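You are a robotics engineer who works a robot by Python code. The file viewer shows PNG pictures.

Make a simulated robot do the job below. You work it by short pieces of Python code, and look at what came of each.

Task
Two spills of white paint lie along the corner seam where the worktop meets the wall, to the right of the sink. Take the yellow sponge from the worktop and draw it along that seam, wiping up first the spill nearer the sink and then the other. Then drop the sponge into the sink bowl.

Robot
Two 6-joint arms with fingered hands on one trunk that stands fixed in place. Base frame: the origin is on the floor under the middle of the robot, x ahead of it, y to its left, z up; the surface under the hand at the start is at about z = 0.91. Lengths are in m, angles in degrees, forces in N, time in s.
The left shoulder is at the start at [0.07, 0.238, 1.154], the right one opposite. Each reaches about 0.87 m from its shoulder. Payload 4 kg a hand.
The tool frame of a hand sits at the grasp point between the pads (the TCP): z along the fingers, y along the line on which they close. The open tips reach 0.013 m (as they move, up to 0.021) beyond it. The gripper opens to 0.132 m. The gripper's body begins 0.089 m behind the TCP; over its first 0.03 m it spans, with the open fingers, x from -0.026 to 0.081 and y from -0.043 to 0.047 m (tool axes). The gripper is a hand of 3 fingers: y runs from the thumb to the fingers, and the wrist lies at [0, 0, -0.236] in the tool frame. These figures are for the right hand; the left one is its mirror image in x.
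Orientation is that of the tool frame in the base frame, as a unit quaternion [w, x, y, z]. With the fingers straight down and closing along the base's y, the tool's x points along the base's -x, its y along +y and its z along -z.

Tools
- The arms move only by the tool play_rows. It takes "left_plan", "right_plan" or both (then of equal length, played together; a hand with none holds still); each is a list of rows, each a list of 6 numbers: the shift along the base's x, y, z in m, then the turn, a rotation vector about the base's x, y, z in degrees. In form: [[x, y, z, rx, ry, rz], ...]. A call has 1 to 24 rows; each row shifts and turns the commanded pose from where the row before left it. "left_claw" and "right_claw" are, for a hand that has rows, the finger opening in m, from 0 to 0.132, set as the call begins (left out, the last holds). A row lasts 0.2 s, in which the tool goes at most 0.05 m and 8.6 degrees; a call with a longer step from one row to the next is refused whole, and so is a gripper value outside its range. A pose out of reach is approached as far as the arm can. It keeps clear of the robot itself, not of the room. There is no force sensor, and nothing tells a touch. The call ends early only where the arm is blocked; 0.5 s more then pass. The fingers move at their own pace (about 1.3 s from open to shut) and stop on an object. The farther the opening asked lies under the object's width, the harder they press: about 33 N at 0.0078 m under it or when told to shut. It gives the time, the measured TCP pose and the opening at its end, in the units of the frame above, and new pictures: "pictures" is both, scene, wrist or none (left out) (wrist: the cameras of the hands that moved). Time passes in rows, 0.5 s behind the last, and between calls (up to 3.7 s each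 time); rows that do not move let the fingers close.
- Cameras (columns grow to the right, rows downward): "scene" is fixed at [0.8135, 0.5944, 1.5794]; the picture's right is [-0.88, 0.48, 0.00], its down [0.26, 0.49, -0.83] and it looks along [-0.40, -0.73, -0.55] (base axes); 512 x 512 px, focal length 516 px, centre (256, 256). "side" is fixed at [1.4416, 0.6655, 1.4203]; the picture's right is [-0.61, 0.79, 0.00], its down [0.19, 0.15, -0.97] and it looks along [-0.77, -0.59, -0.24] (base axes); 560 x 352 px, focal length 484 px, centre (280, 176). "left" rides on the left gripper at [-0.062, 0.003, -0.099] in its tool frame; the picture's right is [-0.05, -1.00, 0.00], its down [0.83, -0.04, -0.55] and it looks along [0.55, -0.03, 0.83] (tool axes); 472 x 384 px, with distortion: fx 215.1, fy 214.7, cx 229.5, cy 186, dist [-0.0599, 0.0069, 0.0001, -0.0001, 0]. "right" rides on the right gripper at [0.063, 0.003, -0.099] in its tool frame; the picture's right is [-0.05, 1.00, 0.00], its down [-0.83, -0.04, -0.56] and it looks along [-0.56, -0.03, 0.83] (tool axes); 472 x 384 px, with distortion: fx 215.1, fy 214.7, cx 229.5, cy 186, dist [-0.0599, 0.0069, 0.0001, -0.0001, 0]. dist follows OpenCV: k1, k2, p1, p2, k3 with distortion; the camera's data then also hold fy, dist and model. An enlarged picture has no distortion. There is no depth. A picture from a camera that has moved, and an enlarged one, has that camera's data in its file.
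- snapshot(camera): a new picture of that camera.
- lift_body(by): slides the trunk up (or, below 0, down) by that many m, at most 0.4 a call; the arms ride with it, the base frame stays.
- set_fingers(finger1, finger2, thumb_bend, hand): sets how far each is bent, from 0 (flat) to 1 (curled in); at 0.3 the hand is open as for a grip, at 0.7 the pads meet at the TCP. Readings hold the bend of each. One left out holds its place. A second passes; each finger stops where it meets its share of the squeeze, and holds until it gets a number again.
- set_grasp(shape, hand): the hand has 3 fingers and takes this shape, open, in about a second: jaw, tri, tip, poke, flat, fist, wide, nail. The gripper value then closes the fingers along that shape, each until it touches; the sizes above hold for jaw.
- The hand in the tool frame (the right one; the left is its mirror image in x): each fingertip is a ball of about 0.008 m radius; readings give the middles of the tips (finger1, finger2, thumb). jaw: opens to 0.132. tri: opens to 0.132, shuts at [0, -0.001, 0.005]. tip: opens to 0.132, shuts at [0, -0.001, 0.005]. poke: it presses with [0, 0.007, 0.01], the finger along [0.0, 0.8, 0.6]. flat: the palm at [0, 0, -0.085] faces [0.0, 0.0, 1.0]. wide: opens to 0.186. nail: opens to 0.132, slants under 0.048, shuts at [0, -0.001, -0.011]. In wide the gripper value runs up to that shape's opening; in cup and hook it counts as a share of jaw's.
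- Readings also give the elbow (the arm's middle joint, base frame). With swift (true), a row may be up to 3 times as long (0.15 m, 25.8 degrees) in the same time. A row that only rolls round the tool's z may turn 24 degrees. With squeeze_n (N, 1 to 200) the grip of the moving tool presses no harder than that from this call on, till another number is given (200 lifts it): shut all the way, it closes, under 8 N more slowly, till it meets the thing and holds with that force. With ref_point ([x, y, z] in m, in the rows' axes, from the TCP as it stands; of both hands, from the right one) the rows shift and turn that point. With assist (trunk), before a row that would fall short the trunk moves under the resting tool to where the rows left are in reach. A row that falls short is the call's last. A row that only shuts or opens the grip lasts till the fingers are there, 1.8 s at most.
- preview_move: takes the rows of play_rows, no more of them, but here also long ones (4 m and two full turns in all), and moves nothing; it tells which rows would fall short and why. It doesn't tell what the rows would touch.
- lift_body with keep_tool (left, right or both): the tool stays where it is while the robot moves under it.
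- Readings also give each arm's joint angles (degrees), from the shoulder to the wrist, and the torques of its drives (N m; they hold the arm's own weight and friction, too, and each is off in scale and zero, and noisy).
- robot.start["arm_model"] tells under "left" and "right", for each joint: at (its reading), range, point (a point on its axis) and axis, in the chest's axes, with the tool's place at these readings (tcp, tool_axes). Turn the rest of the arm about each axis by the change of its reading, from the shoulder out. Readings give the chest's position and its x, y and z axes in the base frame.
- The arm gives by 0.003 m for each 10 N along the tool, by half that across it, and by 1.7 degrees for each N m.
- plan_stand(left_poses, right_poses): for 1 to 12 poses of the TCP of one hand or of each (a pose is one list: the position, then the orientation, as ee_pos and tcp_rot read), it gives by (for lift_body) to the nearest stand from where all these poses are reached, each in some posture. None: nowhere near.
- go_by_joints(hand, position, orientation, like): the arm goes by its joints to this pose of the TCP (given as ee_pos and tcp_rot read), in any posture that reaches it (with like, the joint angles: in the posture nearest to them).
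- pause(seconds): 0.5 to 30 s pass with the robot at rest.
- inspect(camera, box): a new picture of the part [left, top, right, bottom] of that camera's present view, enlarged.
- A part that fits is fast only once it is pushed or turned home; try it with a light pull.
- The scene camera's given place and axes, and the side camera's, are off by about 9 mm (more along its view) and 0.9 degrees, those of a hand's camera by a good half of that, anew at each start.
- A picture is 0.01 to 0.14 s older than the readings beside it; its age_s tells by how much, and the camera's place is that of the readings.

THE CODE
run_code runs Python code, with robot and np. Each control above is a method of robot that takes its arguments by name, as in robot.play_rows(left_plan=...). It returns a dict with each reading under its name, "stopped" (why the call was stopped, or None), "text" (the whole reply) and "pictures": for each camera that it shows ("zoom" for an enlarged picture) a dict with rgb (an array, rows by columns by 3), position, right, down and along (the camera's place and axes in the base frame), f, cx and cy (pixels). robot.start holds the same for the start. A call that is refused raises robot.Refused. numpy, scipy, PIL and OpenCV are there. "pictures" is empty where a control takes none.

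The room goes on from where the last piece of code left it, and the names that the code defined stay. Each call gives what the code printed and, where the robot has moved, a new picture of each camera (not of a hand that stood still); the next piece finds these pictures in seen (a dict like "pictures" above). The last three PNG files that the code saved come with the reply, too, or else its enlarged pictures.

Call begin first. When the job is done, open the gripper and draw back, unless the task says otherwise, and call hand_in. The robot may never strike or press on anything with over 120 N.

Request:
begin()

```text
The code runs in /workdir/runs/start0.
clock: 0.0
left_ee_pos: [0.4106, 0.3618, 1.074]
left_tcp_rot: [-0.001, 0.0, 1.0, 0.0]
left_finger_gap: 0.1318
left_shape: jaw
left_bend: [0.3, 0.3, 0.3]
left_fingertips: [[-0.0118, 0.0741, 0.0048], [0.0119, 0.0736, 0.005], [0.0004, -0.0751, 0.0035]]
left_joint angles: [-3.4, 145.1, 0.0, 114.6, -38.4, 66.8, -75.0]
left_joint torques: [6.46, 7.29, 1.11, -4.27, 0.1, -0.04, -0.19]
left_elbow: [0.1158, 0.422, 1.4144]
right_ee_pos: [0.3211, -0.3618, 1.2057]
right_tcp_rot: [-0.001, 0.0, 1.0, 0.0]
right_finger_gap: 0.1321
right_shape: jaw
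right_bend: [0.3, 0.3, 0.3]
right_fingertips: [[0.012, 0.0742, 0.0047], [-0.0125, 0.0741, 0.0049], [0.0002, -0.0748, 0.0036]]
right_joint angles: [19.9, 146.4, 0.0, 113.1, -31.3, 90.4, 102.5]
right_joint torques: [3.65, 6.37, 0.37, -5.72, -0.02, 0.17, -0.03]
right_elbow: [0.0071, -0.4143, 1.4145]
trunk travel left (down, up): [-0.599, 0.341]
chest position: [0.0014, 0.0005, 1.1535]
chest axes: [[1.0, 0.0004, -0.0014], [-0.0004, 1.0, 0.0], [0.0014, 0.0, 1.0]]
at 0 s; pictures: scene, right, left, side
```

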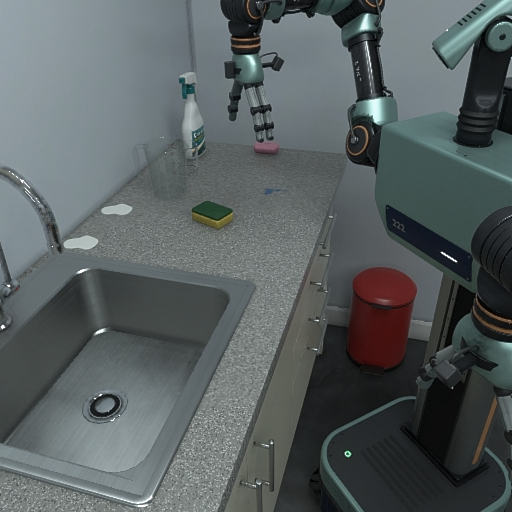

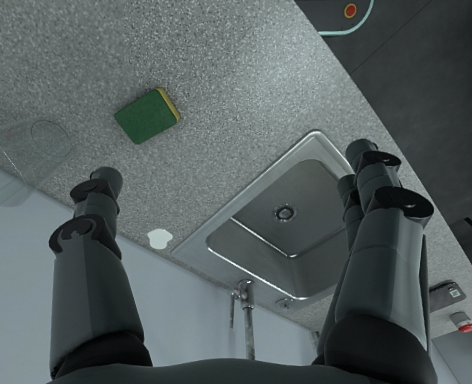

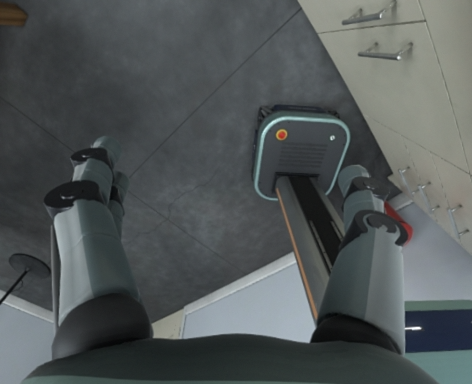

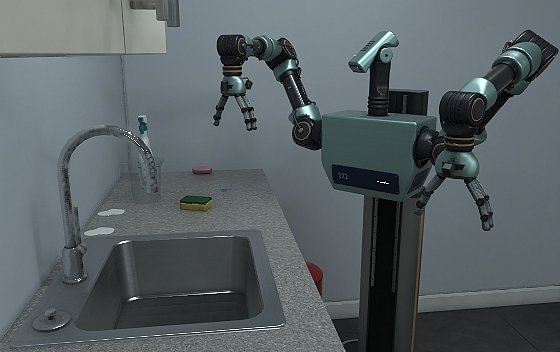

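```python
print(robot.start.keys())
for k,v in robot.start['pictures'].items():
    print(k, {a:(b if a!='rgb' else b.shape) for a,b in v.items()})
print(robot.start['arm_model'])
z1=robot.inspect(camera='scene', box=[30,120,260,290])
z2=robot.inspect(camera='side', box=[60,130,240,270])
z3=robot.inspect(camera='right', box=[0,60,260,300])
print(z1['text'])
```

```text
dict_keys(['stopped', 'text', 'clock', 'left_ee_pos', 'left_tcp_rot', 'left_finger_gap', 'left_shape', 'left_bend', 'left_fingertips', 'left_joint angles', 'left_joint torques', 'left_elbow', 'right_ee_pos', 'right_tcp_rot', 'right_finger_gap', 'right_shape', 'right_bend', 'right_fingertips', 'right_joint angles', 'right_joint torques', 'right_elbow', 'trunk travel left (down, up)', 'chest position', 'chest axes', 'pictures', 'arm_model'])
scene {'position': array([0.8135, 0.5944, 1.5794]), 'right': array([-0.8785,  0.4778,  0.    ]), 'down': array([ 0.2641,  0.4857, -0.8333]), 'along': array([-0.3981, -0.732 , -0.5529]), 'f': 515.7, 'cx': 256.0, 'cy': 256.0, 'age_s': 0.052, 'rgb': (512, 512, 3)}
right {'position': array([ 0.2565, -0.3571,  1.3041]), 'right': array([5.270e-02, 9.986e-01, 6.000e-04]), 'down': array([ 0.8315, -0.0442,  0.5537]), 'along': array([ 0.553 , -0.0287, -0.8327]), 'f': 215.1, 'cx': 229.5, 'cy': 186.0, 'fy': 214.7, 'dist': array([-0.0599,  0.0069,  0.0001, -0.0001,  0.    ]), 'model': 'radial', 'age_s': 0.038, 'rgb': (384, 472, 3)}
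left {'position': array([0.4722, 0.3661, 1.1741]), 'right': array([ 5.230e-02, -9.986e-01,  1.000e-04]), 'down': array([-0.8299, -0.0434,  0.5562]), 'along': array([-0.5554, -0.0292, -0.8311]), 'f': 215.1, 'cx': 229.5, 'cy': 186.0, 'fy': 214.7, 'dist': array([-0.0599,  0.0069,  0.0001, -0.0001,  0.    ]), 'model': 'radial', 'age_s': 0.029, 'rgb': (384, 472, 3)}
side {'position': array([1.4416, 0.6655, 1.4203]), 'right': array([-0.6092,  0.793 ,  0.    ]), 'down': array([ 0.1921,  0.1476, -0.9702]), 'along': array([-0.7694, -0.5911, -0.2423]), 'f': 483.6, 'cx': 280.0, 'cy': 176.0, 'age_s': 0.063, 'rgb': (352, 560, 3)}
{'left': {'at': [-3.41, 145.09, 0.0, 114.56, -38.44, 66.76, -74.99], 'range': [[-66.0, 170.0], [-23.0, 147.0], [0.0, 0.0], [2.0, 144.0], [-164.0, 164.0], [-115.0, 115.0], [-172.0, 172.0]], 'point': [[0.0684, 0.1679, 0.0005], [0.0684, 0.2377, 0.0005], [0.073, 0.2927, 0.0793], [0.1136, 0.4211, 0.2612], [0.2169, 0.4127, 0.2431], [0.4075, 0.3616, 0.1588], [0.4076, 0.3616, 0.1038]], 'axis': [[0.0, -1.0, 0.0], [0.9983, 0.0, -0.058], [0.0, 0.0, 0.0], [-0.0332, 0.82, -0.5714], [-0.8882, 0.2379, 0.3931], [0.2589, 0.9659, 0.0004], [-0.0017, 0.0001, 1.0]], 'slides': [False, False, False, False, False, False, False], 'tcp': [0.4079, 0.3616, -0.0776], 'tool_axes': [[-1.0, -0.0001, -0.0017], [-0.0001, 1.0, -0.0001], [0.0017, -0.0001, -1.0]]}, 'right': {'at': [19.94, 146.42, 0.0, 113.07, -31.33, 90.38, 102.48], 'range': [[-66.0, 170.0], [-23.0, 147.0], [0.0, 0.0], [2.0, 144.0], [-164.0, 164.0], [-115.0, 115.0], [-172.0, 172.0]], 'point': [[0.0684, -0.1679, 0.0005], [0.0684, -0.2377, 0.0005], [0.041, -0.2909, 0.0758], [0.0051, -0.415, 0.2617], [0.1068, -0.4084, 0.2881], [0.3163, -0.3619, 0.2898], [0.3163, -0.3619, 0.2348]], 'axis': [[0.0, -1.0, 0.0], [-0.9396, 0.0, -0.3423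], [0.0, 0.0, 0.0], [-0.1893, 0.8331, 0.5198], [0.9762, 0.2167, 0.0083], [-0.2167, 0.9762, -0.0003], [0.0017, 0.0001, -1.0]], 'slides': [False, False, False, False, False, False, False], 'tcp': [0.3167, -0.3618, 0.0535], 'tool_axes': [[-1.0, -0.0006, -0.0017], [-0.0006, 1.0, 0.0001], [0.0017, 0.0001, -1.0]]}}
2.23 times; it has an f, cx and cy of its own
at 0 s; pictures: 002_zoom.png, 003_zoom.png, 004_zoom.png
```

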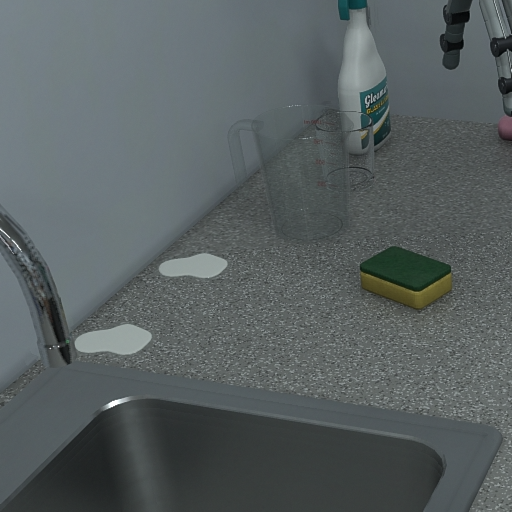

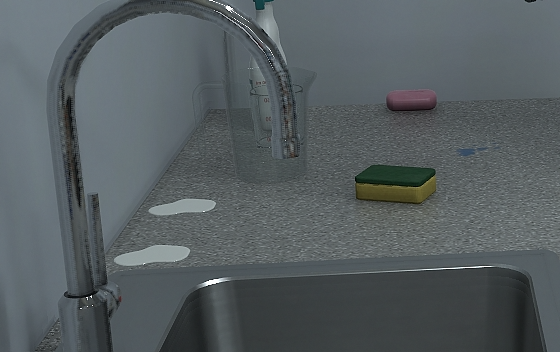

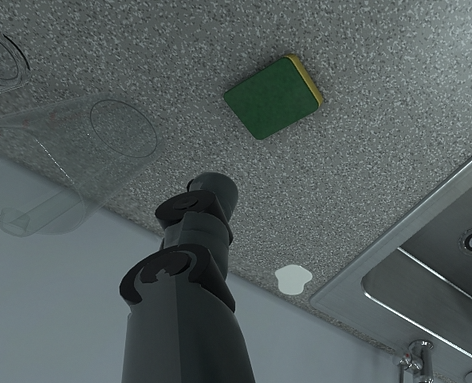

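```python
import cv2
from PIL import Image
from scipy.spatial.transform import Rotation as Rot
def ray(c,u,v):
    if 'dist' in c and c.get('dist') is not None and np.any(np.array(c['dist'])!=0):
        K=np.array([[c['f'],0,c['cx']],[0,c.get('fy',c['f']),c['cy']],[0,0,1]])
        p=cv2.undistortPoints(np.array([[[u,v]]],float),K,np.array(c['dist'],float))[0,0]
    else:
        p=[(u-c['cx'])/c['f'],(v-c['cy'])/c.get('fy',c['f'])]
    d=np.array(c['along'])+p[0]*np.array(c['right'])+p[1]*np.array(c['down'])
    return np.array(c['position']),d/np.linalg.norm(d)
def bp(c,u,v,z=0.91):
    o,d=ray(c,u,v); return o+d*(z-o[2])/d[2]
def proj(c,P):
    q=np.array(P)-c['position']; x=q@c['right']/(q@c['along']); y=q@c['down']/(q@c['along'])
    if 'dist' in c and c.get('dist') is not None:
        k=c['dist']; r2=x*x+y*y; s=1+k[0]*r2+k[1]*r2*r2; x*=s;y*=s
    return np.array([c['cx']+c['f']*x,c['cy']+c.get('fy',c['f'])*y])
def tri(*obs):
    A=np.zeros((3,3));b=np.zeros(3);rs=[]
    for c,u,v in obs:
        o,d=ray(c,u,v);M=np.eye(3)-np.outer(d,d);A+=M;b+=M@o;rs.append((o,M))
    P=np.linalg.solve(A,b)
    return P,[round(float(np.linalg.norm(M@(P-o))),4) for o,M in rs]
np.set_printoptions(precision=4,suppress=True)
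S=robot.start['pictures']
Z1=z1['pictures']['zoom'];Z2=z2['pictures']['zoom'];Z3=z3['pictures']['zoom']
print('spill1',bp(Z1,115,339),bp(Z2,153,255),bp(Z3,292,279), tri((Z1,115,339),(Z2,153,255),(Z3,292,279)))
print('spill2',bp(Z1,195,266),bp(Z2,183,207),tri((Z1,195,266),(Z2,183,207)))
print('sponge top',tri((Z1,406,268),(Z2,396,174),(Z3,270,98)))
for p in [(223,95),(287,56),(321,106),(259,141)]: print('corner',bp(Z3,*p,z=0.94))
for p in [(360,267),(394,246),(452,268),(418,290)]: print('corner sc',bp(Z1,*p,z=0.94))
print('seam');
for p in [(0,393),(100,305),(230,195)]: print(bp(Z1,*p))
for p in [(0,157),(100,205),(300,308),(400,359)]: print(bp(Z3,*p))
print('jug',bp(Z1,311,222),bp(Z3,124,128),bp(Z2,271,172))
print('glass',bp(Z1,349,178))
print('sink')
for p in [(55,253),(255,283),(148,504),(85,267),(232,292),(135,475),(105,406)]: print(p,bp(S['scene'],*p))
print('edge',bp(S['scene'],345,155),bp(S['scene'],222,510))
print('drain',tri((S['scene'],105,406),(S['right'],284,213)))
```

```text
spill1 [ 0.6771 -0.5488  0.91  ] [ 0.6909 -0.5909  0.91  ] [ 0.6764 -0.5671  0.91  ] (array([ 0.6847, -0.5756,  0.9039]), [0.0131, 0.016, 0.0047])
spill2 [ 0.5527 -0.6722  0.91  ] [ 0.5631 -0.7213  0.91  ] (array([ 0.545 , -0.7364,  0.8908]), [0.0137, 0.0137])
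sponge top (array([ 0.3523, -0.5138,  0.9365]), [0.0111, 0.0164, 0.0059])
corner [ 0.3432 -0.5585  0.94  ]
corner [ 0.3068 -0.4759  0.94  ]
corner [ 0.3615 -0.4496  0.94  ]
corner [ 0.4002 -0.534   0.94  ]
corner sc [ 0.3963 -0.5213  0.94  ]
corner sc [ 0.34   -0.5507  0.94  ]
corner sc [ 0.3034 -0.4679  0.94  ]
corner sc [ 0.3599 -0.4399  0.94  ]
seam
[ 0.8044 -0.4995  0.91  ]
[ 0.6753 -0.6318  0.91  ]
[ 0.4534 -0.8496  0.91  ]
[ 0.4163 -0.9114  0.91  ]
[ 0.5013 -0.8199  0.91  ]
[ 0.7575 -0.5707  0.91  ]
[ 0.9467 -0.3847  0.91  ]
jug [ 0.3855 -0.7184  0.91  ] [ 0.385 -0.719  0.91 ] [ 0.3895 -0.7618  0.91  ]
glass [ 0.2891 -0.8242  0.91  ]
sink
(55, 253) [ 0.7436 -0.5306  0.91  ]
(255, 283) [ 0.3842 -0.1995  0.91  ]
(148, 504) [0.7523 0.1743 0.91  ]
(85, 267) [ 0.6948 -0.4379  0.91  ]
(232, 292) [ 0.4424 -0.1947  0.91  ]
(135, 475) [0.7546 0.1235 0.91  ]
(105, 406) [ 0.7596 -0.0206  0.91  ]
edge [-0.2196 -0.6847  0.91  ] [0.6675 0.2301 0.91  ]
drain (array([ 0.7503, -0.1895,  0.734 ]), [0.0074, 0.0074])
at 0 s; pictures: none, as the robot has not moved
```

```python
A=np.array([1,1,0])/2**.5; N=np.array([1,-1,0])/2**.5; UP=np.array([0,0,1.])
def sd(P): P=np.array(P); return np.array([P@A,P@N,P[2]])
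def xyz(s,d,z): return s*A+d*N+z*UP
def q2R(q): return Rot.from_quat([q[1],q[2],q[3],q[0]])
def R2q(R): q=R.as_quat(); return [q[3],q[0],q[1],q[2]]
R0=q2R([0,0,1,0])
def ori(yaw,tilt,roll=0):
    # yaw: heading of the -x tool axis; tilt: fingers lean toward heading
    return Rot.from_euler('z',yaw,degrees=True)*Rot.from_euler('x',roll,degrees=True)*Rot.from_euler('y',-tilt,degrees=True)*R0
last=robot.start
def cur(): return np.array(last['right_ee_pos']),q2R(last['right_tcp_rot'])
def rows_to(P,R,P0=None,Ra=None,step=0.03,ang=6,n=None):
    if P0 is None: P0,Ra=cur()
    dp=np.array(P)-P0; rv=(R*Ra.inv()).as_rotvec(degrees=True)
    if n is None: n=int(max(1,np.ceil(np.linalg.norm(dp)/step),np.ceil(np.linalg.norm(rv)/ang)))
    return [list(map(float,np.r_[dp/n,rv/n]))]*n
def show(r):
    P=np.array(r['right_ee_pos']);R=q2R(r['right_tcp_rot'])
    e=(R*R0.inv()).as_euler('ZXY',degrees=True)
    print('t',r['clock'],'stop',r['stopped'],'sd',sd(P),'yaw,roll,tilt',np.round([e[0],e[1],-e[2]],1),'gap',r['right_finger_gap'])
    print('  q',r['right_joint angles'],'tq',r['right_joint torques'],'elbow',sd(r['right_elbow']),'chest z',r['chest position'][2])
def play(rows,**k):
    global last
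    for i in range(0,len(rows),24):
        last=robot.play_rows(right_plan=rows[i:i+24],**k)
        show(last)
        if last['stopped']: print(last['text']);break
    return last
def move(P,R,step=0.03,ang=6,**k): return play(rows_to(P,R,step=step,ang=ang),**k)
print(ori(-45,30).as_matrix())
print(sd(cur()[0]))
rows=rows_to(xyz(-0.04,0.56,1.10),ori(-45,0))
print(robot.preview_move(right_plan=rows)['text'])
for t in (20,25,30,35):
  print(t,robot.plan_stand(right_poses=[list(xyz(s,0.89,0.93))+R2q(ori(-45,t)) for s in (0.11,-0.13)])['text'])
zc=robot.inspect(camera='side', box=[0,0,300,190])
```

```text
[[-0.6124  0.7071  0.3536]
 [ 0.6124  0.7071 -0.3536]
 [-0.5    -0.     -0.866 ]]
[-0.0288  0.4829  1.2057]
every row is in reach
right fingertips at the last pose, as now bent (base frame): [[0.409, -0.363, 1.096], [0.426, -0.38, 1.096], [0.312, -0.477, 1.097]]
20 by: None
25 by: None
30 by: 0.0
35 by: 0.0
at 0 s; pictures: scene, side, 010_zoom.png
```

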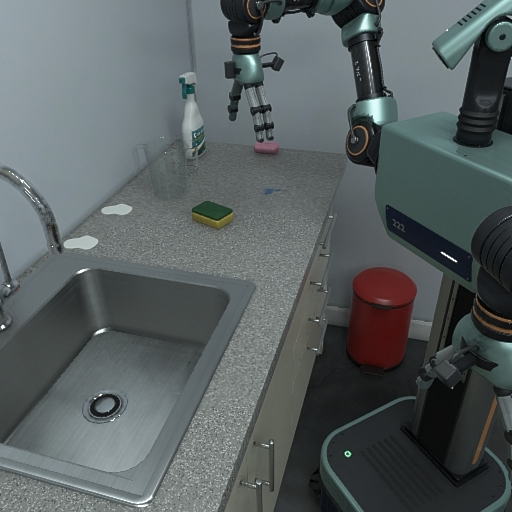

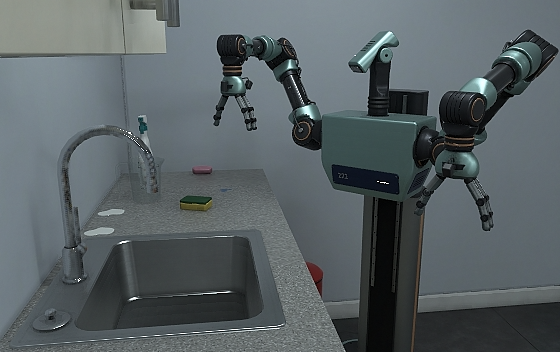

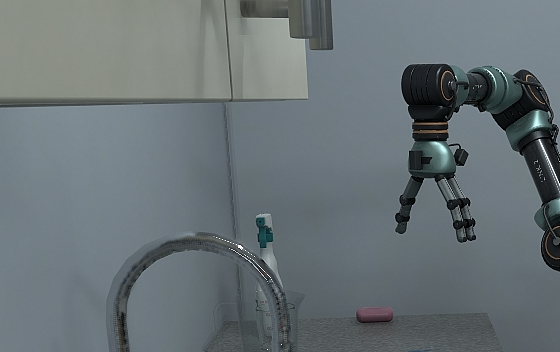

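```python
r=move(xyz(-0.04,0.56,1.10),ori(-45,20),pictures='wrist')
V1=r['pictures']['right']
```

```text
t 2.3 stop None sd [-0.0392  0.5595  1.1006] yaw,roll,tilt [-45.1   0.1  20. ] gap 0.1321
  q [26.3, 110.2, 0.0, 130.8, -78.2, 94.7, 171.3] tq [5.42, 9.0, 0.49, -3.23, -0.33, 0.13, -0.03] elbow [-0.3454  0.4132  1.2674] chest z 1.1534
at 2 s; pictures: scene, right, side
```

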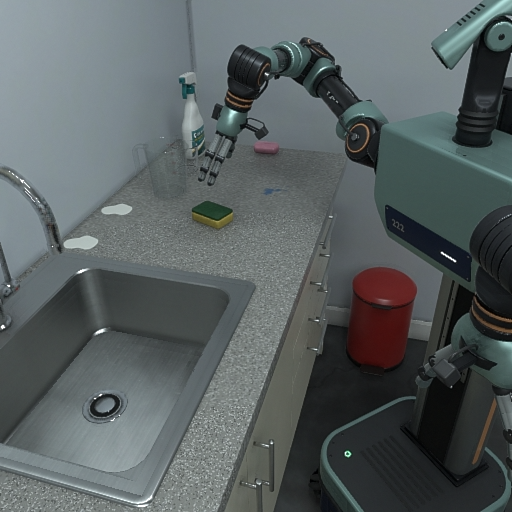

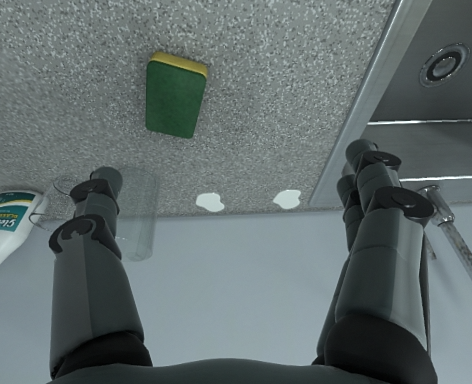

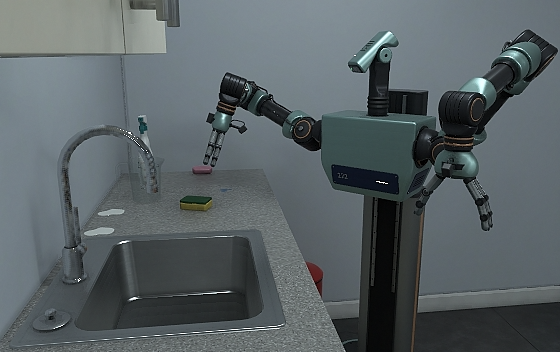

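```python
a1=robot.inspect(camera='right', box=[120,35,240,150])['pictures']['zoom']
a2=robot.inspect(camera='right', box=[170,130,340,260])['pictures']['zoom']
a3=robot.inspect(camera='right', box=[20,130,190,280])['pictures']['zoom']
from scipy.optimize import least_squares
M=robot.start['arm_model']['right']
def fk(q,chest=np.array([0.0014,0.0005,1.1535]),full=False):
    T=np.eye(4);pts=[]
    for i in range(7):
        p=np.array(M['point'][i]); pts.append(T[:3,:3]@p+T[:3,3]+chest)
        if i==2: continue
        ax=np.array(M['axis'][i]);ax=ax/np.linalg.norm(ax)
        Ri=Rot.from_rotvec(ax*np.radians(q[i]-M['at'][i])).as_matrix()
        Ti=np.eye(4);Ti[:3,:3]=Ri;Ti[:3,3]=p-Ri@p
        T=T@Ti
    P=T[:3,:3]@np.array(M['tcp'])+T[:3,3]+chest
    R=Rot.from_matrix(T[:3,:3]@np.array(M['tool_axes']).T)
    return (P,R,pts) if full else (P,R)
def ik(P,R,q0,chest=np.array([0.0014,0.0005,1.1535])):
    idx=[0,1,3,4,5,6]
    def f(x):
        q=np.zeros(7);q[idx]=x;p,r=fk(q,chest)
        return np.r_[p-P,0.3*(r*R.inv()).as_rotvec()]
    s=least_squares(f,np.array(q0,float)[idx]);q=np.zeros(7);q[idx]=s.x
    return q,np.linalg.norm(s.fun)
print(fk(last['right_joint angles'])[0],cur()[0])
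FL=Rot.from_euler('z',180,degrees=True)
for name,P,R in [('grasp',xyz(-0.107,0.6,0.935),ori(-66,33)),('s1',xyz(0.11,0.885,0.935),ori(-45,33)),('s2',xyz(-0.13,0.885,0.935),ori(-45,33)),('sink',xyz(0.35,0.6,0.95),ori(-30,30))]:
    q,e=ik(P,R,last['right_joint angles']);print(name,np.round(q,1),round(e,4),'elbow',sd(fk(q,full=True)[2][3]),'wrist',sd(fk(q,full=True)[2][5]))
```

```text
[ 0.3656 -0.4232  1.1028] [ 0.3679 -0.4233  1.1006]
grasp [  -5.9   90.     0.   136.7 -124.4  103.6  201.6] 0.0416 elbow [-0.324   0.4648  1.1512] wrist [-0.0086  0.4845  1.1267]
s1 [-61.1 154.7   0.   57.8 -43.   33.6 140.4] 0.0 elbow [-0.0256  0.5035  1.268 ] wrist [0.11   0.7563 1.1332]
s2 [-31.9 114.7   0.   75.5 -84.5  38.8 137.2] 0.0 elbow [-0.2563  0.491   1.2521] wrist [-0.13    0.7563  1.1332]
sink [-47.1 198.1   0.   83.7 -19.2  27.6 151.3] 0.0 elbow [0.1241 0.3186 1.3399] wrist [0.3194 0.4858 1.1546]
at 2 s; pictures: 014_zoom.png, 015_zoom.png, 016_zoom.png
```

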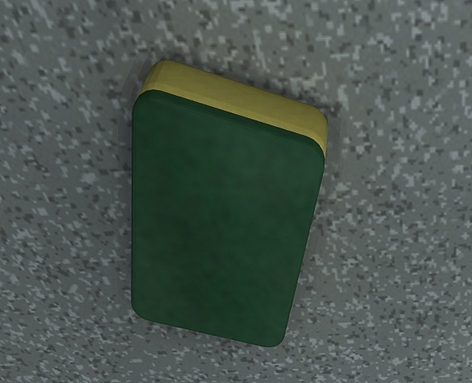

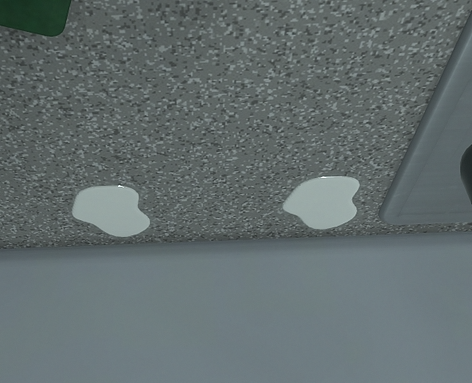

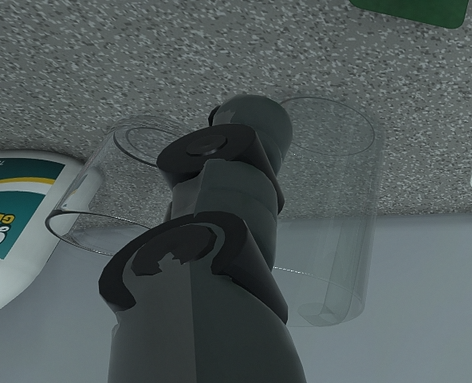

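```python
print('sponge');C=[sd(bp(a1,*p,z=0.94)) for p in [(131,84),(330,141),(282,351),(131,315)]];print(np.array(C),np.mean(C,0))
for nm,ps in dict(sp2=[(72,210),(82,189),(120,185),(138,195),(150,220),(125,237)],sp1=[(283,206),(322,177),(358,181),(357,212),(322,229)],seam=[(0,250),(230,240),(470,229)],rim=[(383,222),(380,212),(420,120),(470,10)]).items():
    print(nm);print(np.array([sd(bp(a2,*p)) for p in ps]))
print('jug',np.array([sd(bp(a3,*p)) for p in [(375,133),(320,96),(340,156),(280,105)]]))
lo=np.array([r[0] for r in M['range']])[[0,1,3,4,5,6]];hi=np.array([r[1] for r in M['range']])[[0,1,3,4,5,6]]
def ikall(P,R,dz=0,n=25):
    chest=np.array([0.0014,0.0005,1.1535+dz]);idx=[0,1,3,4,5,6];out=[]
    rng=np.random.default_rng(0)
    def f(x):
        q=np.zeros(7);q[idx]=x;p,r=fk(q,chest)
        return np.r_[p-P,0.3*(r*R.inv()).as_rotvec()]
    for i in range(n):
        s=least_squares(f,rng.uniform(lo,hi),bounds=(lo,hi),max_nfev=40)
        if np.linalg.norm(s.fun)<1e-3 and not any(np.abs(s.x-o[idx]).max()<3 for o in out):
            q=np.zeros(7);q[idx]=s.x;out.append(q)
    return out
import time;t0=time.time()
for dz in (0,0.12):
  for name,P,R in [('grasp',xyz(-0.107,0.6,0.935),ori(-66,33)),('s1',xyz(0.11,0.885,0.935),ori(-45,33)),('s2',xyz(-0.13,0.885,0.935),ori(-45,33))]:
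    for q in ikall(P,R,dz,12): print(dz,name,np.round(q,0),'elbow',sd(fk(q,np.array([0.0014,0.0005,1.1535+dz]),full=True)[2][3]))
print(time.time()-t0)
```

```text
sponge
[[-0.1202  0.5571  0.94  ]
 [-0.0598  0.5787  0.94  ]
 [-0.0939  0.6698  0.94  ]
 [-0.1535  0.6454  0.94  ]] [-0.1068  0.6128  0.94  ]
sp2
[[-0.1293  0.8815  0.91  ]
 [-0.1157  0.851   0.91  ]
 [-0.085   0.8479  0.91  ]
 [-0.072   0.8635  0.91  ]
 [-0.0651  0.9036  0.91  ]
 [-0.0899  0.9314  0.91  ]]
sp1
[[0.0484 0.8908 0.91  ]
 [0.0745 0.8504 0.91  ]
 [0.1043 0.8584 0.91  ]
 [0.1136 0.9063 0.91  ]
 [0.088  0.9332 0.91  ]]
seam
[[-0.2083  0.9451  0.91  ]
 [ 0.0058  0.9459  0.91  ]
 [ 0.2241  0.9456  0.91  ]]
rim
[[0.1406 0.9256 0.91  ]
 [0.1337 0.9081 0.91  ]
 [0.1317 0.786  0.91  ]
 [0.1313 0.6907 0.91  ]]
jug [[-0.1947  0.8001  0.91  ]
 [-0.2208  0.7513  0.91  ]
 [-0.2362  0.8305  0.91  ]
 [-0.2556  0.7592  0.91  ]]
0 s1 [ 57.  25.   0.  58.  -1. -87. -63.] elbow [-0.0326  0.4968  1.0196]
0 s2 [  25.   65.    0.   75. -137.   80.  120.] elbow [-0.2645  0.4829  1.046 ]
0 s2 [-32. 115.   0.  76.  95. -39. -43.] elbow [-0.2566  0.4909  1.2518]
0 s2 [ 25.  65.   0.  76.  44. -80. -60.] elbow [-0.2648  0.4828  1.046 ]
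0 s2 [-32. 115.   0.  75. -84.  39. 137.] elbow [-0.2563  0.491   1.2521]
0.12 s1 [ 49.  24.   0.  50.  -1. -72. -59.] elbow [-0.0395  0.4782  1.103 ]
0.12 s2 [  17.   58.    0.   69. -142.   66.  120.] elbow [-0.2542  0.465   1.1199]
0.12 s2 [-59. 122.   0.  69. 104. -18. -36.] elbow [-0.1963  0.523   1.3373]
0.12 s2 [ 17.  58.   0.  69.  38. -66. -60.] elbow [-0.2544  0.4649  1.1199]
0.12 s2 [-59. 122.   0.  69. -76.  18. 144.] elbow [-0.196   0.5231  1.3374]
5.146381378173828
at 2 s; pictures: none, as the robot has not moved
```

```python
def oriF(yaw,tilt,roll=0): return ori(yaw,tilt,roll)*FL
for tilt in (28,33,38):
 for dz in (-0.1,-0.05,0,0.1,0.2):
  out=[]
  for name,P,R in [('grasp',xyz(-0.107,0.61,0.935),oriF(-66,tilt)),('s1',xyz(0.10,0.897,0.935),oriF(-45,tilt)),('s2',xyz(-0.12,0.897,0.935),oriF(-45,tilt))]:
    ch=np.array([0.0014,0.0005,1.1535+dz])
    q,e=ik(P,R,[-20,120,0,90,-70,50,-30],ch)
    out.append(f"{name} {np.round(q[[0,1,3,4,5,6]]).astype(int)} e{e:.3f} ez{fk(q,ch,True)[2][3][2]:.2f}")
  print(tilt,dz,' | '.join(out))
j1=robot.inspect(camera='scene', box=[120,115,220,215])['pictures']['zoom']
j2=robot.inspect(camera='side', box=[100,140,190,215])['pictures']['zoom']
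```

```text
28 -0.1 grasp [  19   90  129 -106  115    8] e0.035 ez1.06 | s1 [-58 155  41 -28  53 -58] e0.000 ez1.18 | s2 [-32 125  62 -58  51 -62] e0.000 ez1.20
28 -0.05 grasp [   8   90  130 -112  108   12] e0.043 ez1.11 | s1 [-62 154  45 -29  47 -56] e0.000 ez1.22 | s2 [-36 124  64 -60  45 -60] e0.000 ez1.23
28 0 grasp [  -3   90  131 -118  101   16] e0.045 ez1.15 | s1 [-66 154  46 -29  42 -54] e0.000 ez1.24 | s2 [-43 123  65 -59  39 -58] e0.000 ez1.26
28 0.1 grasp [ -24   90  129 -132   85   24] e0.029 ez1.24 | s1 [-80 155  39 -23  35 -55] e0.000 ez1.28 | s2 [-61 127  60 -46  25 -62] e0.000 ez1.32
28 0.2 grasp [ -52  110  122 -142   57   49] e0.000 ez1.40 | s1 [-105  157   11   -8   39  -60] e0.005 ez1.25 | s2 [-86 134  47  -7  18 -86] e0.000 ez1.34
33 -0.1 grasp [  17   90  133 -111  115   10] e0.034 ez1.06 | s1 [-54 154  52 -37  45 -50] e0.000 ez1.20 | s2 [-26 122  69 -72  48 -53] e0.000 ez1.19
33 -0.05 grasp [   6   90  134 -117  109   15] e0.041 ez1.11 | s1 [-58 154  54 -39  39 -46] e0.000 ez1.23 | s2 [-31 120  71 -75  42 -49] e0.000 ez1.23
33 0 grasp [  -6   90  135 -124  102   20] e0.041 ez1.15 | s1 [-63 154  54 -40  34 -44] e0.000 ez1.26 | s2 [-38 120  71 -75  35 -46] e0.000 ez1.26
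33 0.1 grasp [ -27   90  132 -139   87   28] e0.023 ez1.24 | s1 [-77 155  48 -37  27 -42] e0.000 ez1.29 | s2 [-58 124  67 -67  20 -44] e0.000 ez1.32
33 0.2 grasp [ -58  119  123 -147   59   63] e0.000 ez1.41 | s1 [-98 158  27 -21  27 -50] e0.000 ez1.28 | s2 [-83 132  54 -22   8 -73] e0.000 ez1.35
38 -0.1 grasp [  15   90  137 -116  116   13] e0.033 ez1.06 | s1 [-50 154  60 -49  38 -39] e0.000 ez1.21 | s2 [-21 117  76 -86  46 -44] e0.000 ez1.18
38 -0.05 grasp [   3   90  138 -123  111   18] e0.038 ez1.11 | s1 [-55 153  61 -52  33 -34] e0.000 ez1.24 | s2 [-26 116  77 -90  41 -39] e0.000 ez1.22
38 0 grasp [  -9   90  138 -131  104   23] e0.036 ez1.15 | s1 [-60 153  61 -55  29 -29] e0.000 ez1.27 | s2 [-34 116  77 -93  34 -34] e0.000 ez1.25
38 0.1 grasp [ -30   90  134 -146   89   32] e0.016 ez1.24 | s1 [-75 155  55 -57  21 -23] e0.000 ez1.30 | s2 [-56 122  72 -95  17 -18] e0.000 ez1.32
38 0.2 grasp [ -64  126  124 -151   62   74] e0.000 ez1.41 | s1 [-94 158  37 -43  19 -30] e0.000 ez1.30 | s2 [ -82  132   59 -115    3   19] e0.000 ez1.36
at 2 s; pictures: 017_zoom.png, 018_zoom.png
```

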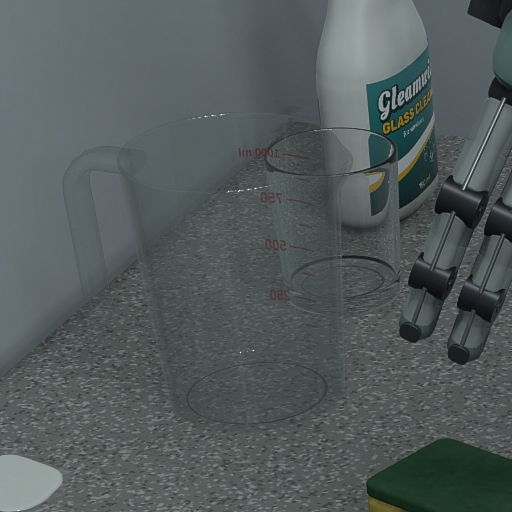

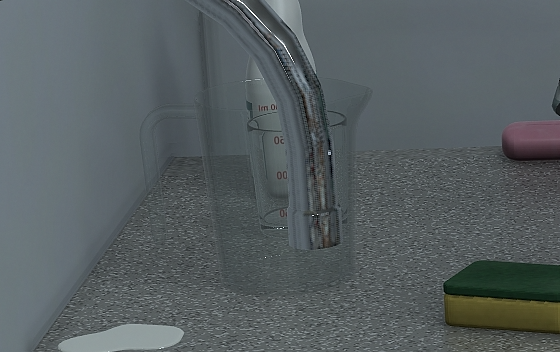

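```python
for tilt in (30,35):
 for dz in (0.1,0.14,0.18,0.22,0.26):
  print(tilt,dz)
  for name,P,R,q0 in [('grasp',xyz(-0.107,0.61,0.935),oriF(-66,tilt),[0,60,0,120,-140,100,-30]),('pre',xyz(-0.107,0.61,1.0),oriF(-66,tilt),[0,60,0,120,-140,100,-30]),('s1',xyz(0.10,0.897,0.935),oriF(-45,tilt),[49,24,0,50,-170,72,-59]),('s2',xyz(-0.12,0.897,0.935),oriF(-45,tilt),[17,58,0,69,-142,66,-60]),('sink',xyz(0.36,0.6,0.93),oriF(-45,tilt),[49,0,0,70,-170,72,-59])]:
    ch=np.array([0.0014,0.0005,1.1535+dz])
    q,e=ik(P,R,q0,ch)
    print(f"    {name} {np.round(q[[0,1,3,4,5,6]]).astype(int)} e{e:.3f} elbow{sd(fk(q,ch,True)[2][3])}")
jb=sd(bp(j1,257,392,0.914));print('jug base',jb)
for z in (1.04,1.05,1.06,1.07):print(z,sd(bp(j1,235,152,z)),sd(bp(j1,118,160,z)),sd(bp(j1,235,192,z)),sd(bp(j1,65,185,z-0.015)))
```

```text
30 0.1
    grasp [ -25   90  130 -135   86   26] e0.027 elbow[-0.3259  0.4629  1.2413]
    pre [ -12   90  132 -126   96   21] e0.040 elbow[-0.3243  0.4645  1.2481]
    s1 [  55   25   43 -179   73  -63] e0.000 elbow[-0.0347  0.4935  1.1117]
    s2 [  28   54   63 -145   73  -66] e0.000 elbow[-0.2226  0.4815  1.1027]
    sink [  42  -19   68 -218   92  -42] e0.000 elbow[0.114  0.3021 1.048 ]
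30 0.14
    grasp [ -33   90  128 -140   79   28] e0.014 elbow[-0.3272  0.4616  1.2779]
    pre [ -20   90  131 -132   90   24] e0.033 elbow[-0.3252  0.4636  1.2837]
    s1 [  54   24   37 -180   67  -62] e0.000 elbow[-0.0312  0.4907  1.1483]
    s2 [  26   52   59 -146   68  -67] e0.000 elbow[-0.2145  0.4767  1.1295]
    sink [  40  -18   65 -218   87  -40] e0.000 elbow[0.1065 0.3002 1.0791]
30 0.18
    grasp [ -45  100  125 -143   66   40] e0.000 elbow[-0.2974  0.4839  1.354 ]
    pre [ -28   90  129 -137   83   27] e0.023 elbow[-0.3264  0.4625  1.3199]
    s1 [  57   23   26 -181   58  -61] e0.000 elbow[-0.0217  0.4921  1.1973]
    s2 [  27   49   54 -148   62  -69] e0.000 elbow[-0.202   0.4734  1.158 ]
    sink [  39  -17   59 -218   81  -36] e0.000 elbow[0.1008 0.3011 1.1136]
30 0.22
    grasp [ -27   58  120 -160   82    6] e0.000 elbow[-0.3469  0.3747  1.2109]
    pre [ -35   90  127 -142   76   29] e0.008 elbow[-0.3277  0.4611  1.3568]
    s1 [  61   22   11 -184   46  -60] e0.007 elbow[-0.01    0.4966  1.2565]
    s2 [  28   45   46 -150   56  -71] e0.000 elbow[-0.1847  0.4728  1.19  ]
    sink [  38  -16   53 -218   75  -32] e0.000 elbow[0.0976 0.3053 1.1521]
30 0.26
    grasp [ -25   47  114 -168   80   -2] e0.000 elbow[-0.3297  0.3383  1.2035]
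    pre [ -30   69  123 -154   81   14] e0.000 elbow[-0.3523  0.4061  1.299 ]
    s1 [  57   22   11 -184   42  -59] e0.021 elbow[-0.0133  0.4895  1.2783]
    s2 [  33   42   35 -152   49  -76] e0.000 elbow[-0.16    0.4777  1.2296]
    sink [  40  -15   43 -218   69  -27] e0.000 elbow[0.0984 0.3143 1.1967]
35 0.1
    grasp [ -28   90  133 -142   88   29] e0.020 elbow[-0.3264  0.4624  1.2399]
    pre [ -15   90  135 -132   98   24] e0.035 elbow[-0.3246  0.4643  1.2465]
    s1 [  49   25   51 -181   72  -60] e0.000 elbow[-0.0452  0.4829  1.0877]
    s2 [  21   57   69 -145   68  -61] e0.000 elbow[-0.2429  0.4709  1.1   ]
    sink [  39  -21   70 -224   88  -42] e0.000 elbow[0.1126 0.2851 1.0402]
35 0.14
    grasp [ -36   90  130 -147   81   32] e0.007 elbow[-0.3278  0.4611  1.2767]
    pre [ -23   90  134 -139   92   27] e0.027 elbow[-0.3256  0.4632  1.2823]
    s1 [  48   24   46 -181   66  -59] e0.000 elbow[-0.0426  0.4787  1.1223]
    s2 [  20   53   65 -147   63  -62] e0.000 elbow[-0.2332  0.4656  1.1246]
    sink [  37  -20   66 -224   83  -39] e0.000 elbow[0.1048 0.2841 1.0718]
35 0.18
    grasp [ -30   67  126 -160   86   14] e0.000 elbow[-0.3529  0.3989  1.2091]
    pre [ -31   90  132 -144   85   31] e0.016 elbow[-0.3269  0.4619  1.3186]
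    s1 [  49   23   38 -183   58  -58] e0.000 elbow[-0.0356  0.4773  1.1634]
    s2 [  21   50   60 -149   58  -63] e0.000 elbow[-0.2196  0.4615  1.1505]
    sink [  36  -19   61 -224   78  -35] e0.000 elbow[0.0988 0.286  1.1065]
35 0.22
    grasp [ -27   52  121 -170   85    3] e0.000 elbow[-0.3409  0.3509  1.1836]
    pre [ -38   90  129 -149   78   34] e0.001 elbow[-0.3284  0.4604  1.3556]
    s1 [  54   22   22 -186   47  -56] e0.000 elbow[-0.0193  0.4835  1.2227]
    s2 [  22   46   52 -152   52  -66] e0.000 elbow[-0.2019  0.4597  1.1795]
    sink [  36  -18   54 -224   72  -30] e0.000 elbow[0.0956 0.2914 1.1451]
35 0.26
    grasp [ -25   42  114 -177   81   -3] e0.000 elbow[-0.3221  0.3175  1.1858]
    pre [ -28   60  124 -164   86    9] e0.000 elbow[-0.35    0.3784  1.2592]
    s1 [  56   21   11 -189   37  -54] e0.012 elbow[-0.0114  0.4854  1.2719]
    s2 [  26   42   42 -154   45  -70] e0.000 elbow[-0.1786  0.462   1.2139]
    sink [  38  -17   44 -225   66  -24] e0.000 elbow[0.0965 0.3015 1.1895]
jug base [-0.2176  0.7706  0.914 ]
1.04 [-0.2538  0.7875  1.04  ] [-0.2251  0.8436  1.04  ] [-0.2017  0.7635  1.04  ] [-0.2177  0.8738  1.025 ]
1.05 [-0.2306  0.7757  1.05  ] [-0.2024  0.8308  1.05  ] [-0.1795  0.7522  1.05  ] [-0.1958  0.8609  1.035 ]
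1.06 [-0.2075  0.764   1.06  ] [-0.1798  0.818   1.06  ] [-0.1573  0.7409  1.06  ] [-0.1739  0.8479  1.045 ]
1.07 [-0.1843  0.7523  1.07  ] [-0.1572  0.8053  1.07  ] [-0.1351  0.7296  1.07  ] [-0.1521  0.8349  1.055 ]
at 2 s; pictures: none, as the robot has not moved
```

```python
for tilt in (30,34):
 for dz in (0.26,0.30,0.33):
  print(tilt,dz)
  for name,P,R,q0 in [('grasp',xyz(-0.107,0.61,0.935),oriF(-65.6,tilt),[-25,40,0,115,5,-80,170]),('pre',xyz(-0.107,0.61,1.0),oriF(-65.6,tilt),[-25,40,0,115,5,-80,170]),('hi',xyz(0.05,0.62,1.12),oriF(-45,tilt),[0,30,0,115,5,-80,150])]:
    ch=np.array([0.0014,0.0005,1.1535+dz])
    q,e=ik(P,R,q0,ch)
    print(f"    {name} {np.round(q[[0,1,3,4,5,6]]).astype(int)} e{e:.3f} elbow{sd(fk(q,ch,True)[2][3])}")
P,e=tri((S['scene'],56,250),(S['side'],152,192));print('spout tip',sd(P),e)
print('tap base',sd(bp(S['side'],75,281,0.915)),sd(bp(S['right'],243,287,0.915)))
for p in [(85,267),(232,292),(135,475)]: print(sd(bp(S['scene'],*p)))
print(sd([ 0.7503, -0.1895,  0.734 ]))
```

```text
30 0.26
    grasp [-25  47 114  12 -80 178] e0.000 elbow[-0.3307  0.3387  1.2048]
    pre [-31  70 123  27 -81 194] e0.000 elbow[-0.3526  0.4078  1.3026]
    hi [   9   31  126   10 -113  142] e0.000 elbow[-0.1846  0.3843  1.1469]
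30 0.3
    grasp [-23  39 107   6 -75 173] e0.000 elbow[-0.3104  0.3124  1.2137]
    pre [-26  54 118  17 -82 183] e0.000 elbow[-0.3421  0.3602  1.272 ]
    hi [   4   28  123    7 -106  141] e0.000 elbow[-0.1909  0.3604  1.175 ]
30 0.33
    grasp [-21  35 102   2 -71 170] e0.000 elbow[-0.2942  0.2981  1.2267]
    pre [-25  46 113  11 -79 177] e0.000 elbow[-0.3283  0.3349  1.2702]
    hi [   1   26  121    4 -101  141] e0.000 elbow[-0.1931  0.3433  1.1974]
34 0.26
    grasp [-25  43 114   5 -80 177] e0.000 elbow[-0.325   0.3221  1.1905]
    pre [-29  62 124  18 -85 191] e0.000 elbow[-0.3518  0.3855  1.2697]
    hi [   6   29  128    4 -110  140] e0.000 elbow[-0.1839  0.3693  1.1379]
34 0.3
    grasp [-23  36 107  -1 -75 173] e0.000 elbow[-0.3044  0.2975  1.2039]
    pre [-26  49 118   9 -83 181] e0.000 elbow[-0.337   0.3424  1.2535]
    hi [   2   26  125    1 -103  140] e0.000 elbow[-0.1903  0.3444  1.1672]
34 0.33
    grasp [-22  32 102  -5 -70 171] e0.000 elbow[-0.2884  0.2845  1.219 ]
    pre [-25  42 114   4 -80 177] e0.000 elbow[-0.3225  0.3186  1.2566]
    hi [ -1  24 122  -2 -98 140] e0.000 elbow[-0.1926  0.3269  1.1906]
spout tip [0.379  0.699  1.1052] [0.0079, 0.0079]
tap base [0.4135 0.8846 0.915 ] [0.3965 0.8882 0.915 ]
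[0.1817 0.801  0.91  ]
[0.1751 0.4505 0.91  ]
[0.6209 0.4462 0.91  ]
[0.3965 0.6645 0.734 ]
at 2 s; pictures: none, as the robot has not moved
```

```python
last=robot.lift_body(by=0.28);show(last)
ch=np.array(last['chest position']);print(ch)
Pt,Rt=xyz(0.04,0.62,1.28),ori(-45,25)
qt,e=ik(Pt,Rt,[10,30,0,125,5,-105,-40],ch);print(qt,e)
q0=np.array(last['right_joint angles'])
for t in np.linspace(0,1,11):
    P,R,pts=fk(q0+(qt-q0)*t,ch,True);print(round(t,1),sd(P),sd(pts[5]),sd(pts[3]))
for z in (1.2,1.22,1.25): print(z,ik(xyz(0.04,0.62,z),Rt,[10,30,0,125,5,-105,-40],ch))
```

```text
t 6.4 stop None sd [-0.039   0.5605  1.3809] yaw,roll,tilt [-45.1   0.1  20. ] gap 0.1321
  q [26.2, 110.4, 0.0, 130.7, -78.1, 94.5, 171.1] tq [5.43, 9.58, 0.37, -3.6, -0.23, 0.14, -0.03] elbow [-0.3453  0.4168  1.5469] chest z 1.4322
[ 0.004  -0.0005  1.4322]
[  33.1738   38.7872    0.      125.5019   30.1123 -136.6362  -34.9009] 1.761113495482041e-07
0.0 [-0.0394  0.5607  1.3817] [-0.0404  0.4789  1.6034] [-0.3457  0.4161  1.5462]
0.1 [0.0788 0.5172 1.3911] [-0.0408  0.4886  1.5929] [-0.3426  0.4356  1.5117]
0.2 [0.164  0.4762 1.4631] [-0.0394  0.4976  1.5816] [-0.3351  0.4526  1.4767]
0.3 [0.1976 0.469  1.5675] [-0.0359  0.5055  1.5697] [-0.3232  0.4669  1.4416]
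0.4 [0.1824 0.5102 1.6602] [-0.0304  0.5122  1.5576] [-0.3073  0.4783  1.4071]
0.5 [0.1388 0.5901 1.7017] [-0.023   0.5175  1.5455] [-0.2875  0.4864  1.3736]
0.6 [0.0929 0.6793 1.6734] [-0.0137  0.5214  1.5336] [-0.2642  0.4913  1.3418]
0.7 [0.0635 0.742  1.5843] [-0.0026  0.5237  1.5223] [-0.2378  0.4928  1.3122]
0.8 [0.0536 0.7518 1.4648] [0.0102 0.5243 1.5118] [-0.2088  0.4907  1.2851]
0.9 [0.0516 0.7045 1.3533] [0.0244 0.5231 1.5023] [-0.1775  0.4852  1.2609]
1.0 [0.04 0.62 1.28] [0.0399 0.52   1.4941] [-0.1447  0.4762  1.2401]
1.2 (array([  18.2656,   40.2935,    0.    ,  126.5642,   27.7746, -123.3618,
        -31.7309]), np.float64(1.2739555292840808e-06))
1.22 (array([  21.7149,   40.4511,    0.    ,  126.6718,   29.0998, -126.5763,
        -31.9649]), np.float64(1.7890418666130117e-06))
1.25 (array([  27.2666,   40.0012,    0.    ,  126.3652,   30.231 , -131.5518,
        -32.9817]), np.float64(1.4662837528668469e-09))
at 6 s; pictures: scene, right, left, side
```

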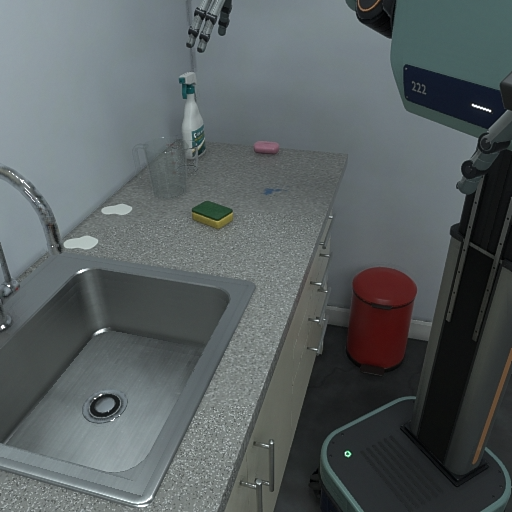

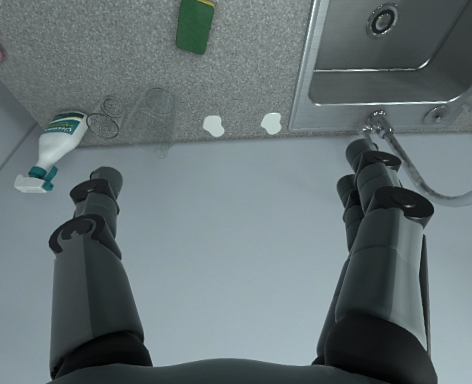

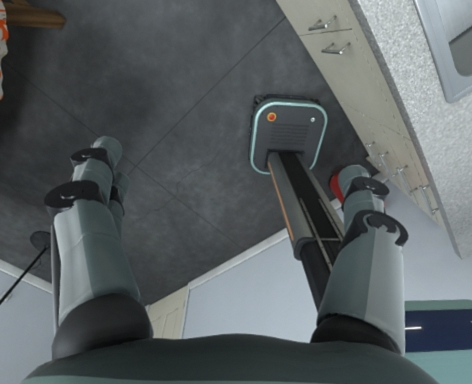

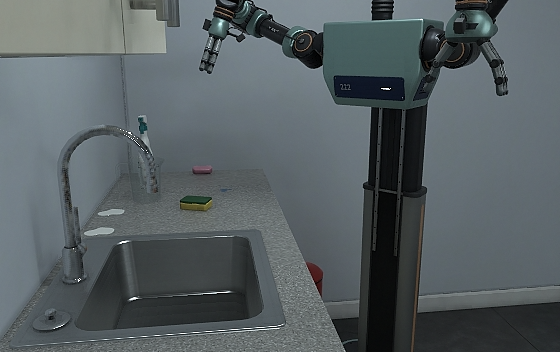

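```python
V2=seen['right']
for p in [(0.3,0.94,1.42),(0.5,0.94,1.42),(0.7,0.94,1.42),(0.3,0.62,1.42)]: print(p,proj(V2,xyz(*p)))
Pt,Rt=xyz(0.05,0.64,1.12),ori(-45,30)
qt,e=ik(Pt,Rt,[10,30,0,125,5,-105,-40],ch);print(qt,e)
for t in np.linspace(0,1,13):
    P,R,pts=fk(q0+(qt-q0)*t,ch,True);print(round(t,2),sd(P),sd(pts[5]),sd(pts[3]))
```

```text
(0.3, 0.94, 1.42) [415.3705 309.6437]
(0.5, 0.94, 1.42) [509.6102 301.4314]
(0.7, 0.94, 1.42) [605.4433 295.8217]
(0.3, 0.62, 1.42) [739.8531 261.4236]
[   7.7645   32.0614    0.      121.7812   10.9837 -107.8123  -38.016 ] 3.0297360924784586e-09
0.0 [-0.0394  0.5607  1.3817] [-0.0404  0.4789  1.6034] [-0.3457  0.4161  1.5462]
0.08 [0.051  0.5302 1.369 ] [-0.0371  0.4933  1.5851] [-0.3408  0.4362  1.515 ]
0.17 [0.128  0.4974 1.3924] [-0.0329  0.5064  1.5652] [-0.334   0.4525  1.4822]
0.25 [0.1825 0.4793 1.4435] [-0.028   0.5178  1.5437] [-0.3254  0.4648  1.448 ]
0.33 [0.2103 0.4879 1.5055] [-0.0222  0.5274  1.521 ] [-0.3152  0.4728  1.4131]
0.42 [0.2125 0.5266 1.5582] [-0.0157  0.5349  1.4972] [-0.3034  0.4765  1.3778]
0.5 [0.1948 0.5892 1.5829] [-0.0083  0.5403  1.4726] [-0.2902  0.4759  1.3429]
0.58 [0.1655 0.6614 1.5676] [-0.0003  0.5433  1.4475] [-0.2759  0.4709  1.3087]
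0.67 [0.1328 0.7246 1.51  ] [0.0085 0.5439 1.4221] [-0.2604  0.4617  1.2759]
0.75 [0.1033 0.7613 1.4186] [0.0179 0.542  1.3968] [-0.244   0.4484  1.2449]
0.83 [0.0803 0.7596 1.3098] [0.028  0.5377 1.3719] [-0.2268  0.4313  1.2163]
0.92 [0.0635 0.7168 1.204 ] [0.0386 0.5309 1.3477] [-0.2089  0.4108  1.1904]
1.0 [0.05 0.64 1.12] [0.0499 0.5217 1.3246] [-0.1904  0.3871  1.1676]
at 6 s; pictures: none, as the robot has not moved
```

```python
for t in (0.3,0.65,1.0):
    q=q0+(qt-q0)*t;P,R=fk(q,ch)
    try:
        last=robot.go_by_joints(hand='right',position=list(map(float,P)),orientation=list(map(float,R2q(R))),like=list(map(float,q)));show(last)
    except robot.Refused as e:
        print('refused',e);break
    if last['stopped'] or np.abs(np.array(last['right_joint angles'])-q).max()>15: print('off',q);break
```

```text
t 9.0 stop None sd [0.2034 0.4832 1.4803] yaw,roll,tilt [43.8 44.4 72.9] gap 0.1322
  q [14.5, 99.2, 0.0, 127.4, -28.1, 26.0, 88.6] tq [6.71, 9.09, 0.32, -2.07, 0.17, -0.48, 0.05] elbow [-0.3295  0.4535  1.4898] chest z 1.4322
off [ 20.6694  86.8984   0.     128.0244 -51.3749  33.8063 108.3652]
at 9 s; pictures: scene, right, side
```

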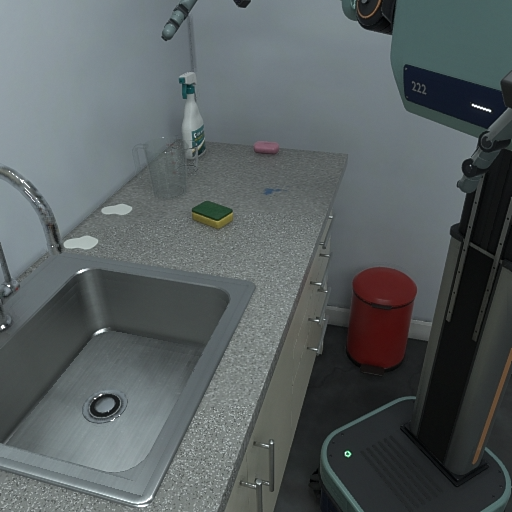

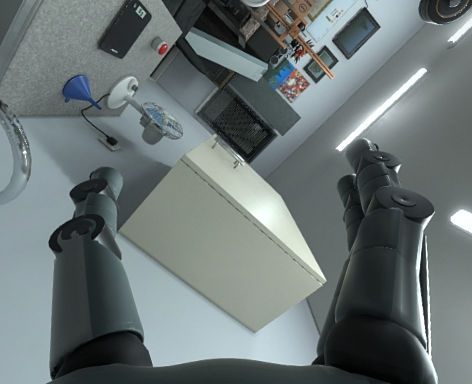

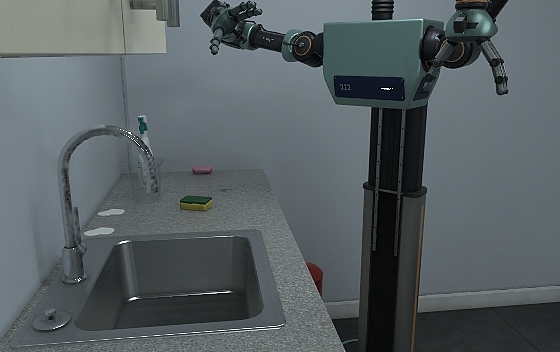

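```python
for t in (0.66,1.0):
    q=q0+(qt-q0)*t;P,R=fk(q,ch)
    try:
        last=robot.go_by_joints(hand='right',position=list(map(float,P)),orientation=list(map(float,R2q(R))),like=list(map(float,q)));show(last)
    except robot.Refused as e:
        print('refused',e);break
    if last['stopped'] or np.abs(np.array(last['right_joint angles'])-q).max()>15: print('off',q);break
```

```text
refused it found no way there; nothing moved
at 9 s; pictures: scene, side
```

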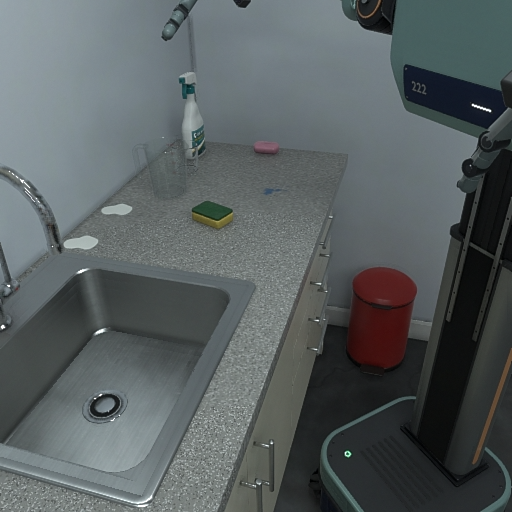

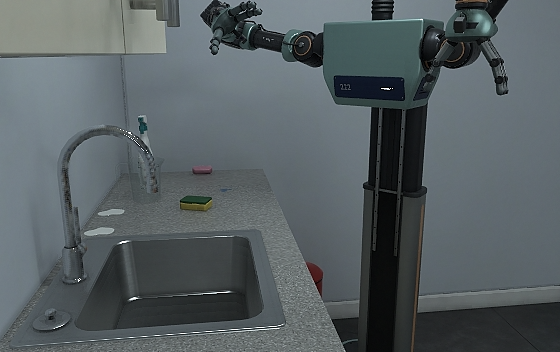

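```python
q1=np.array(last['right_joint angles'])
for t in np.linspace(0,1,9):
    P,R,pts=fk(q1+(qt-q1)*t,ch,True);print(round(t,2),np.round(q1+(qt-q1)*t),sd(P),sd(pts[5]),sd(pts[3]))
def gj(q):
    global last
    P,R=fk(q,np.array(last['chest position']))
    try:
        last=robot.go_by_joints(hand='right',position=list(map(float,P)),orientation=list(map(float,R2q(R))),like=list(map(float,q)));show(last);return True
    except robot.Refused as e:
        print('refused',e);return False
gj(q1+(qt-q1)*0.38)
```

```text
0.0 [ 14.  99.   0. 127. -28.  26.  89.] [0.2033 0.4829 1.4823] [-0.0237  0.5263  1.5315] [-0.3296  0.4548  1.4899]
0.12 [ 14.  91.   0. 127. -23.   9.  73.] [0.2139 0.5349 1.5289] [-0.0213  0.5362  1.5062] [-0.3241  0.4661  1.4442]
0.25 [ 13.  82.   0. 126. -18.  -7.  57.] [0.2008 0.6027 1.55  ] [-0.0169  0.5433  1.4797] [-0.3146  0.4716  1.3981]
0.38 [ 12.  74.   0. 125. -13. -24.  41.] [0.1717 0.6736 1.5347] [-0.0105  0.5476  1.4525] [-0.3014  0.4713  1.3527]
0.5 [ 11.  66.   0. 125.  -9. -41.  25.] [0.1361 0.7319 1.4813] [-0.0021  0.5487  1.4251] [-0.2848  0.4651  1.3088]
0.62 [ 10.  57.   0. 124.  -4. -58.   9.] [0.1025 0.7634 1.3972] [0.0083 0.5467 1.398 ] [-0.265   0.4532  1.2675]
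0.75 [  9.  49.   0. 123.   1. -74.  -6.] [0.0764 0.7584 1.2969] [0.0205 0.5414 1.3718] [-0.2424  0.4359  1.2296]
0.88 [  9.  40.   0. 122.   6. -91. -22.] [0.0595 0.7152 1.1988] [0.0344 0.5331 1.3472] [-0.2174  0.4137  1.1961]
1.0 [   8.   32.    0.  122.   11. -108.  -38.] [0.05 0.64 1.12] [0.0499 0.5217 1.3246] [-0.1904  0.3871  1.1676]
refused it found no way there; nothing moved
at 9 s; pictures: scene, side
```

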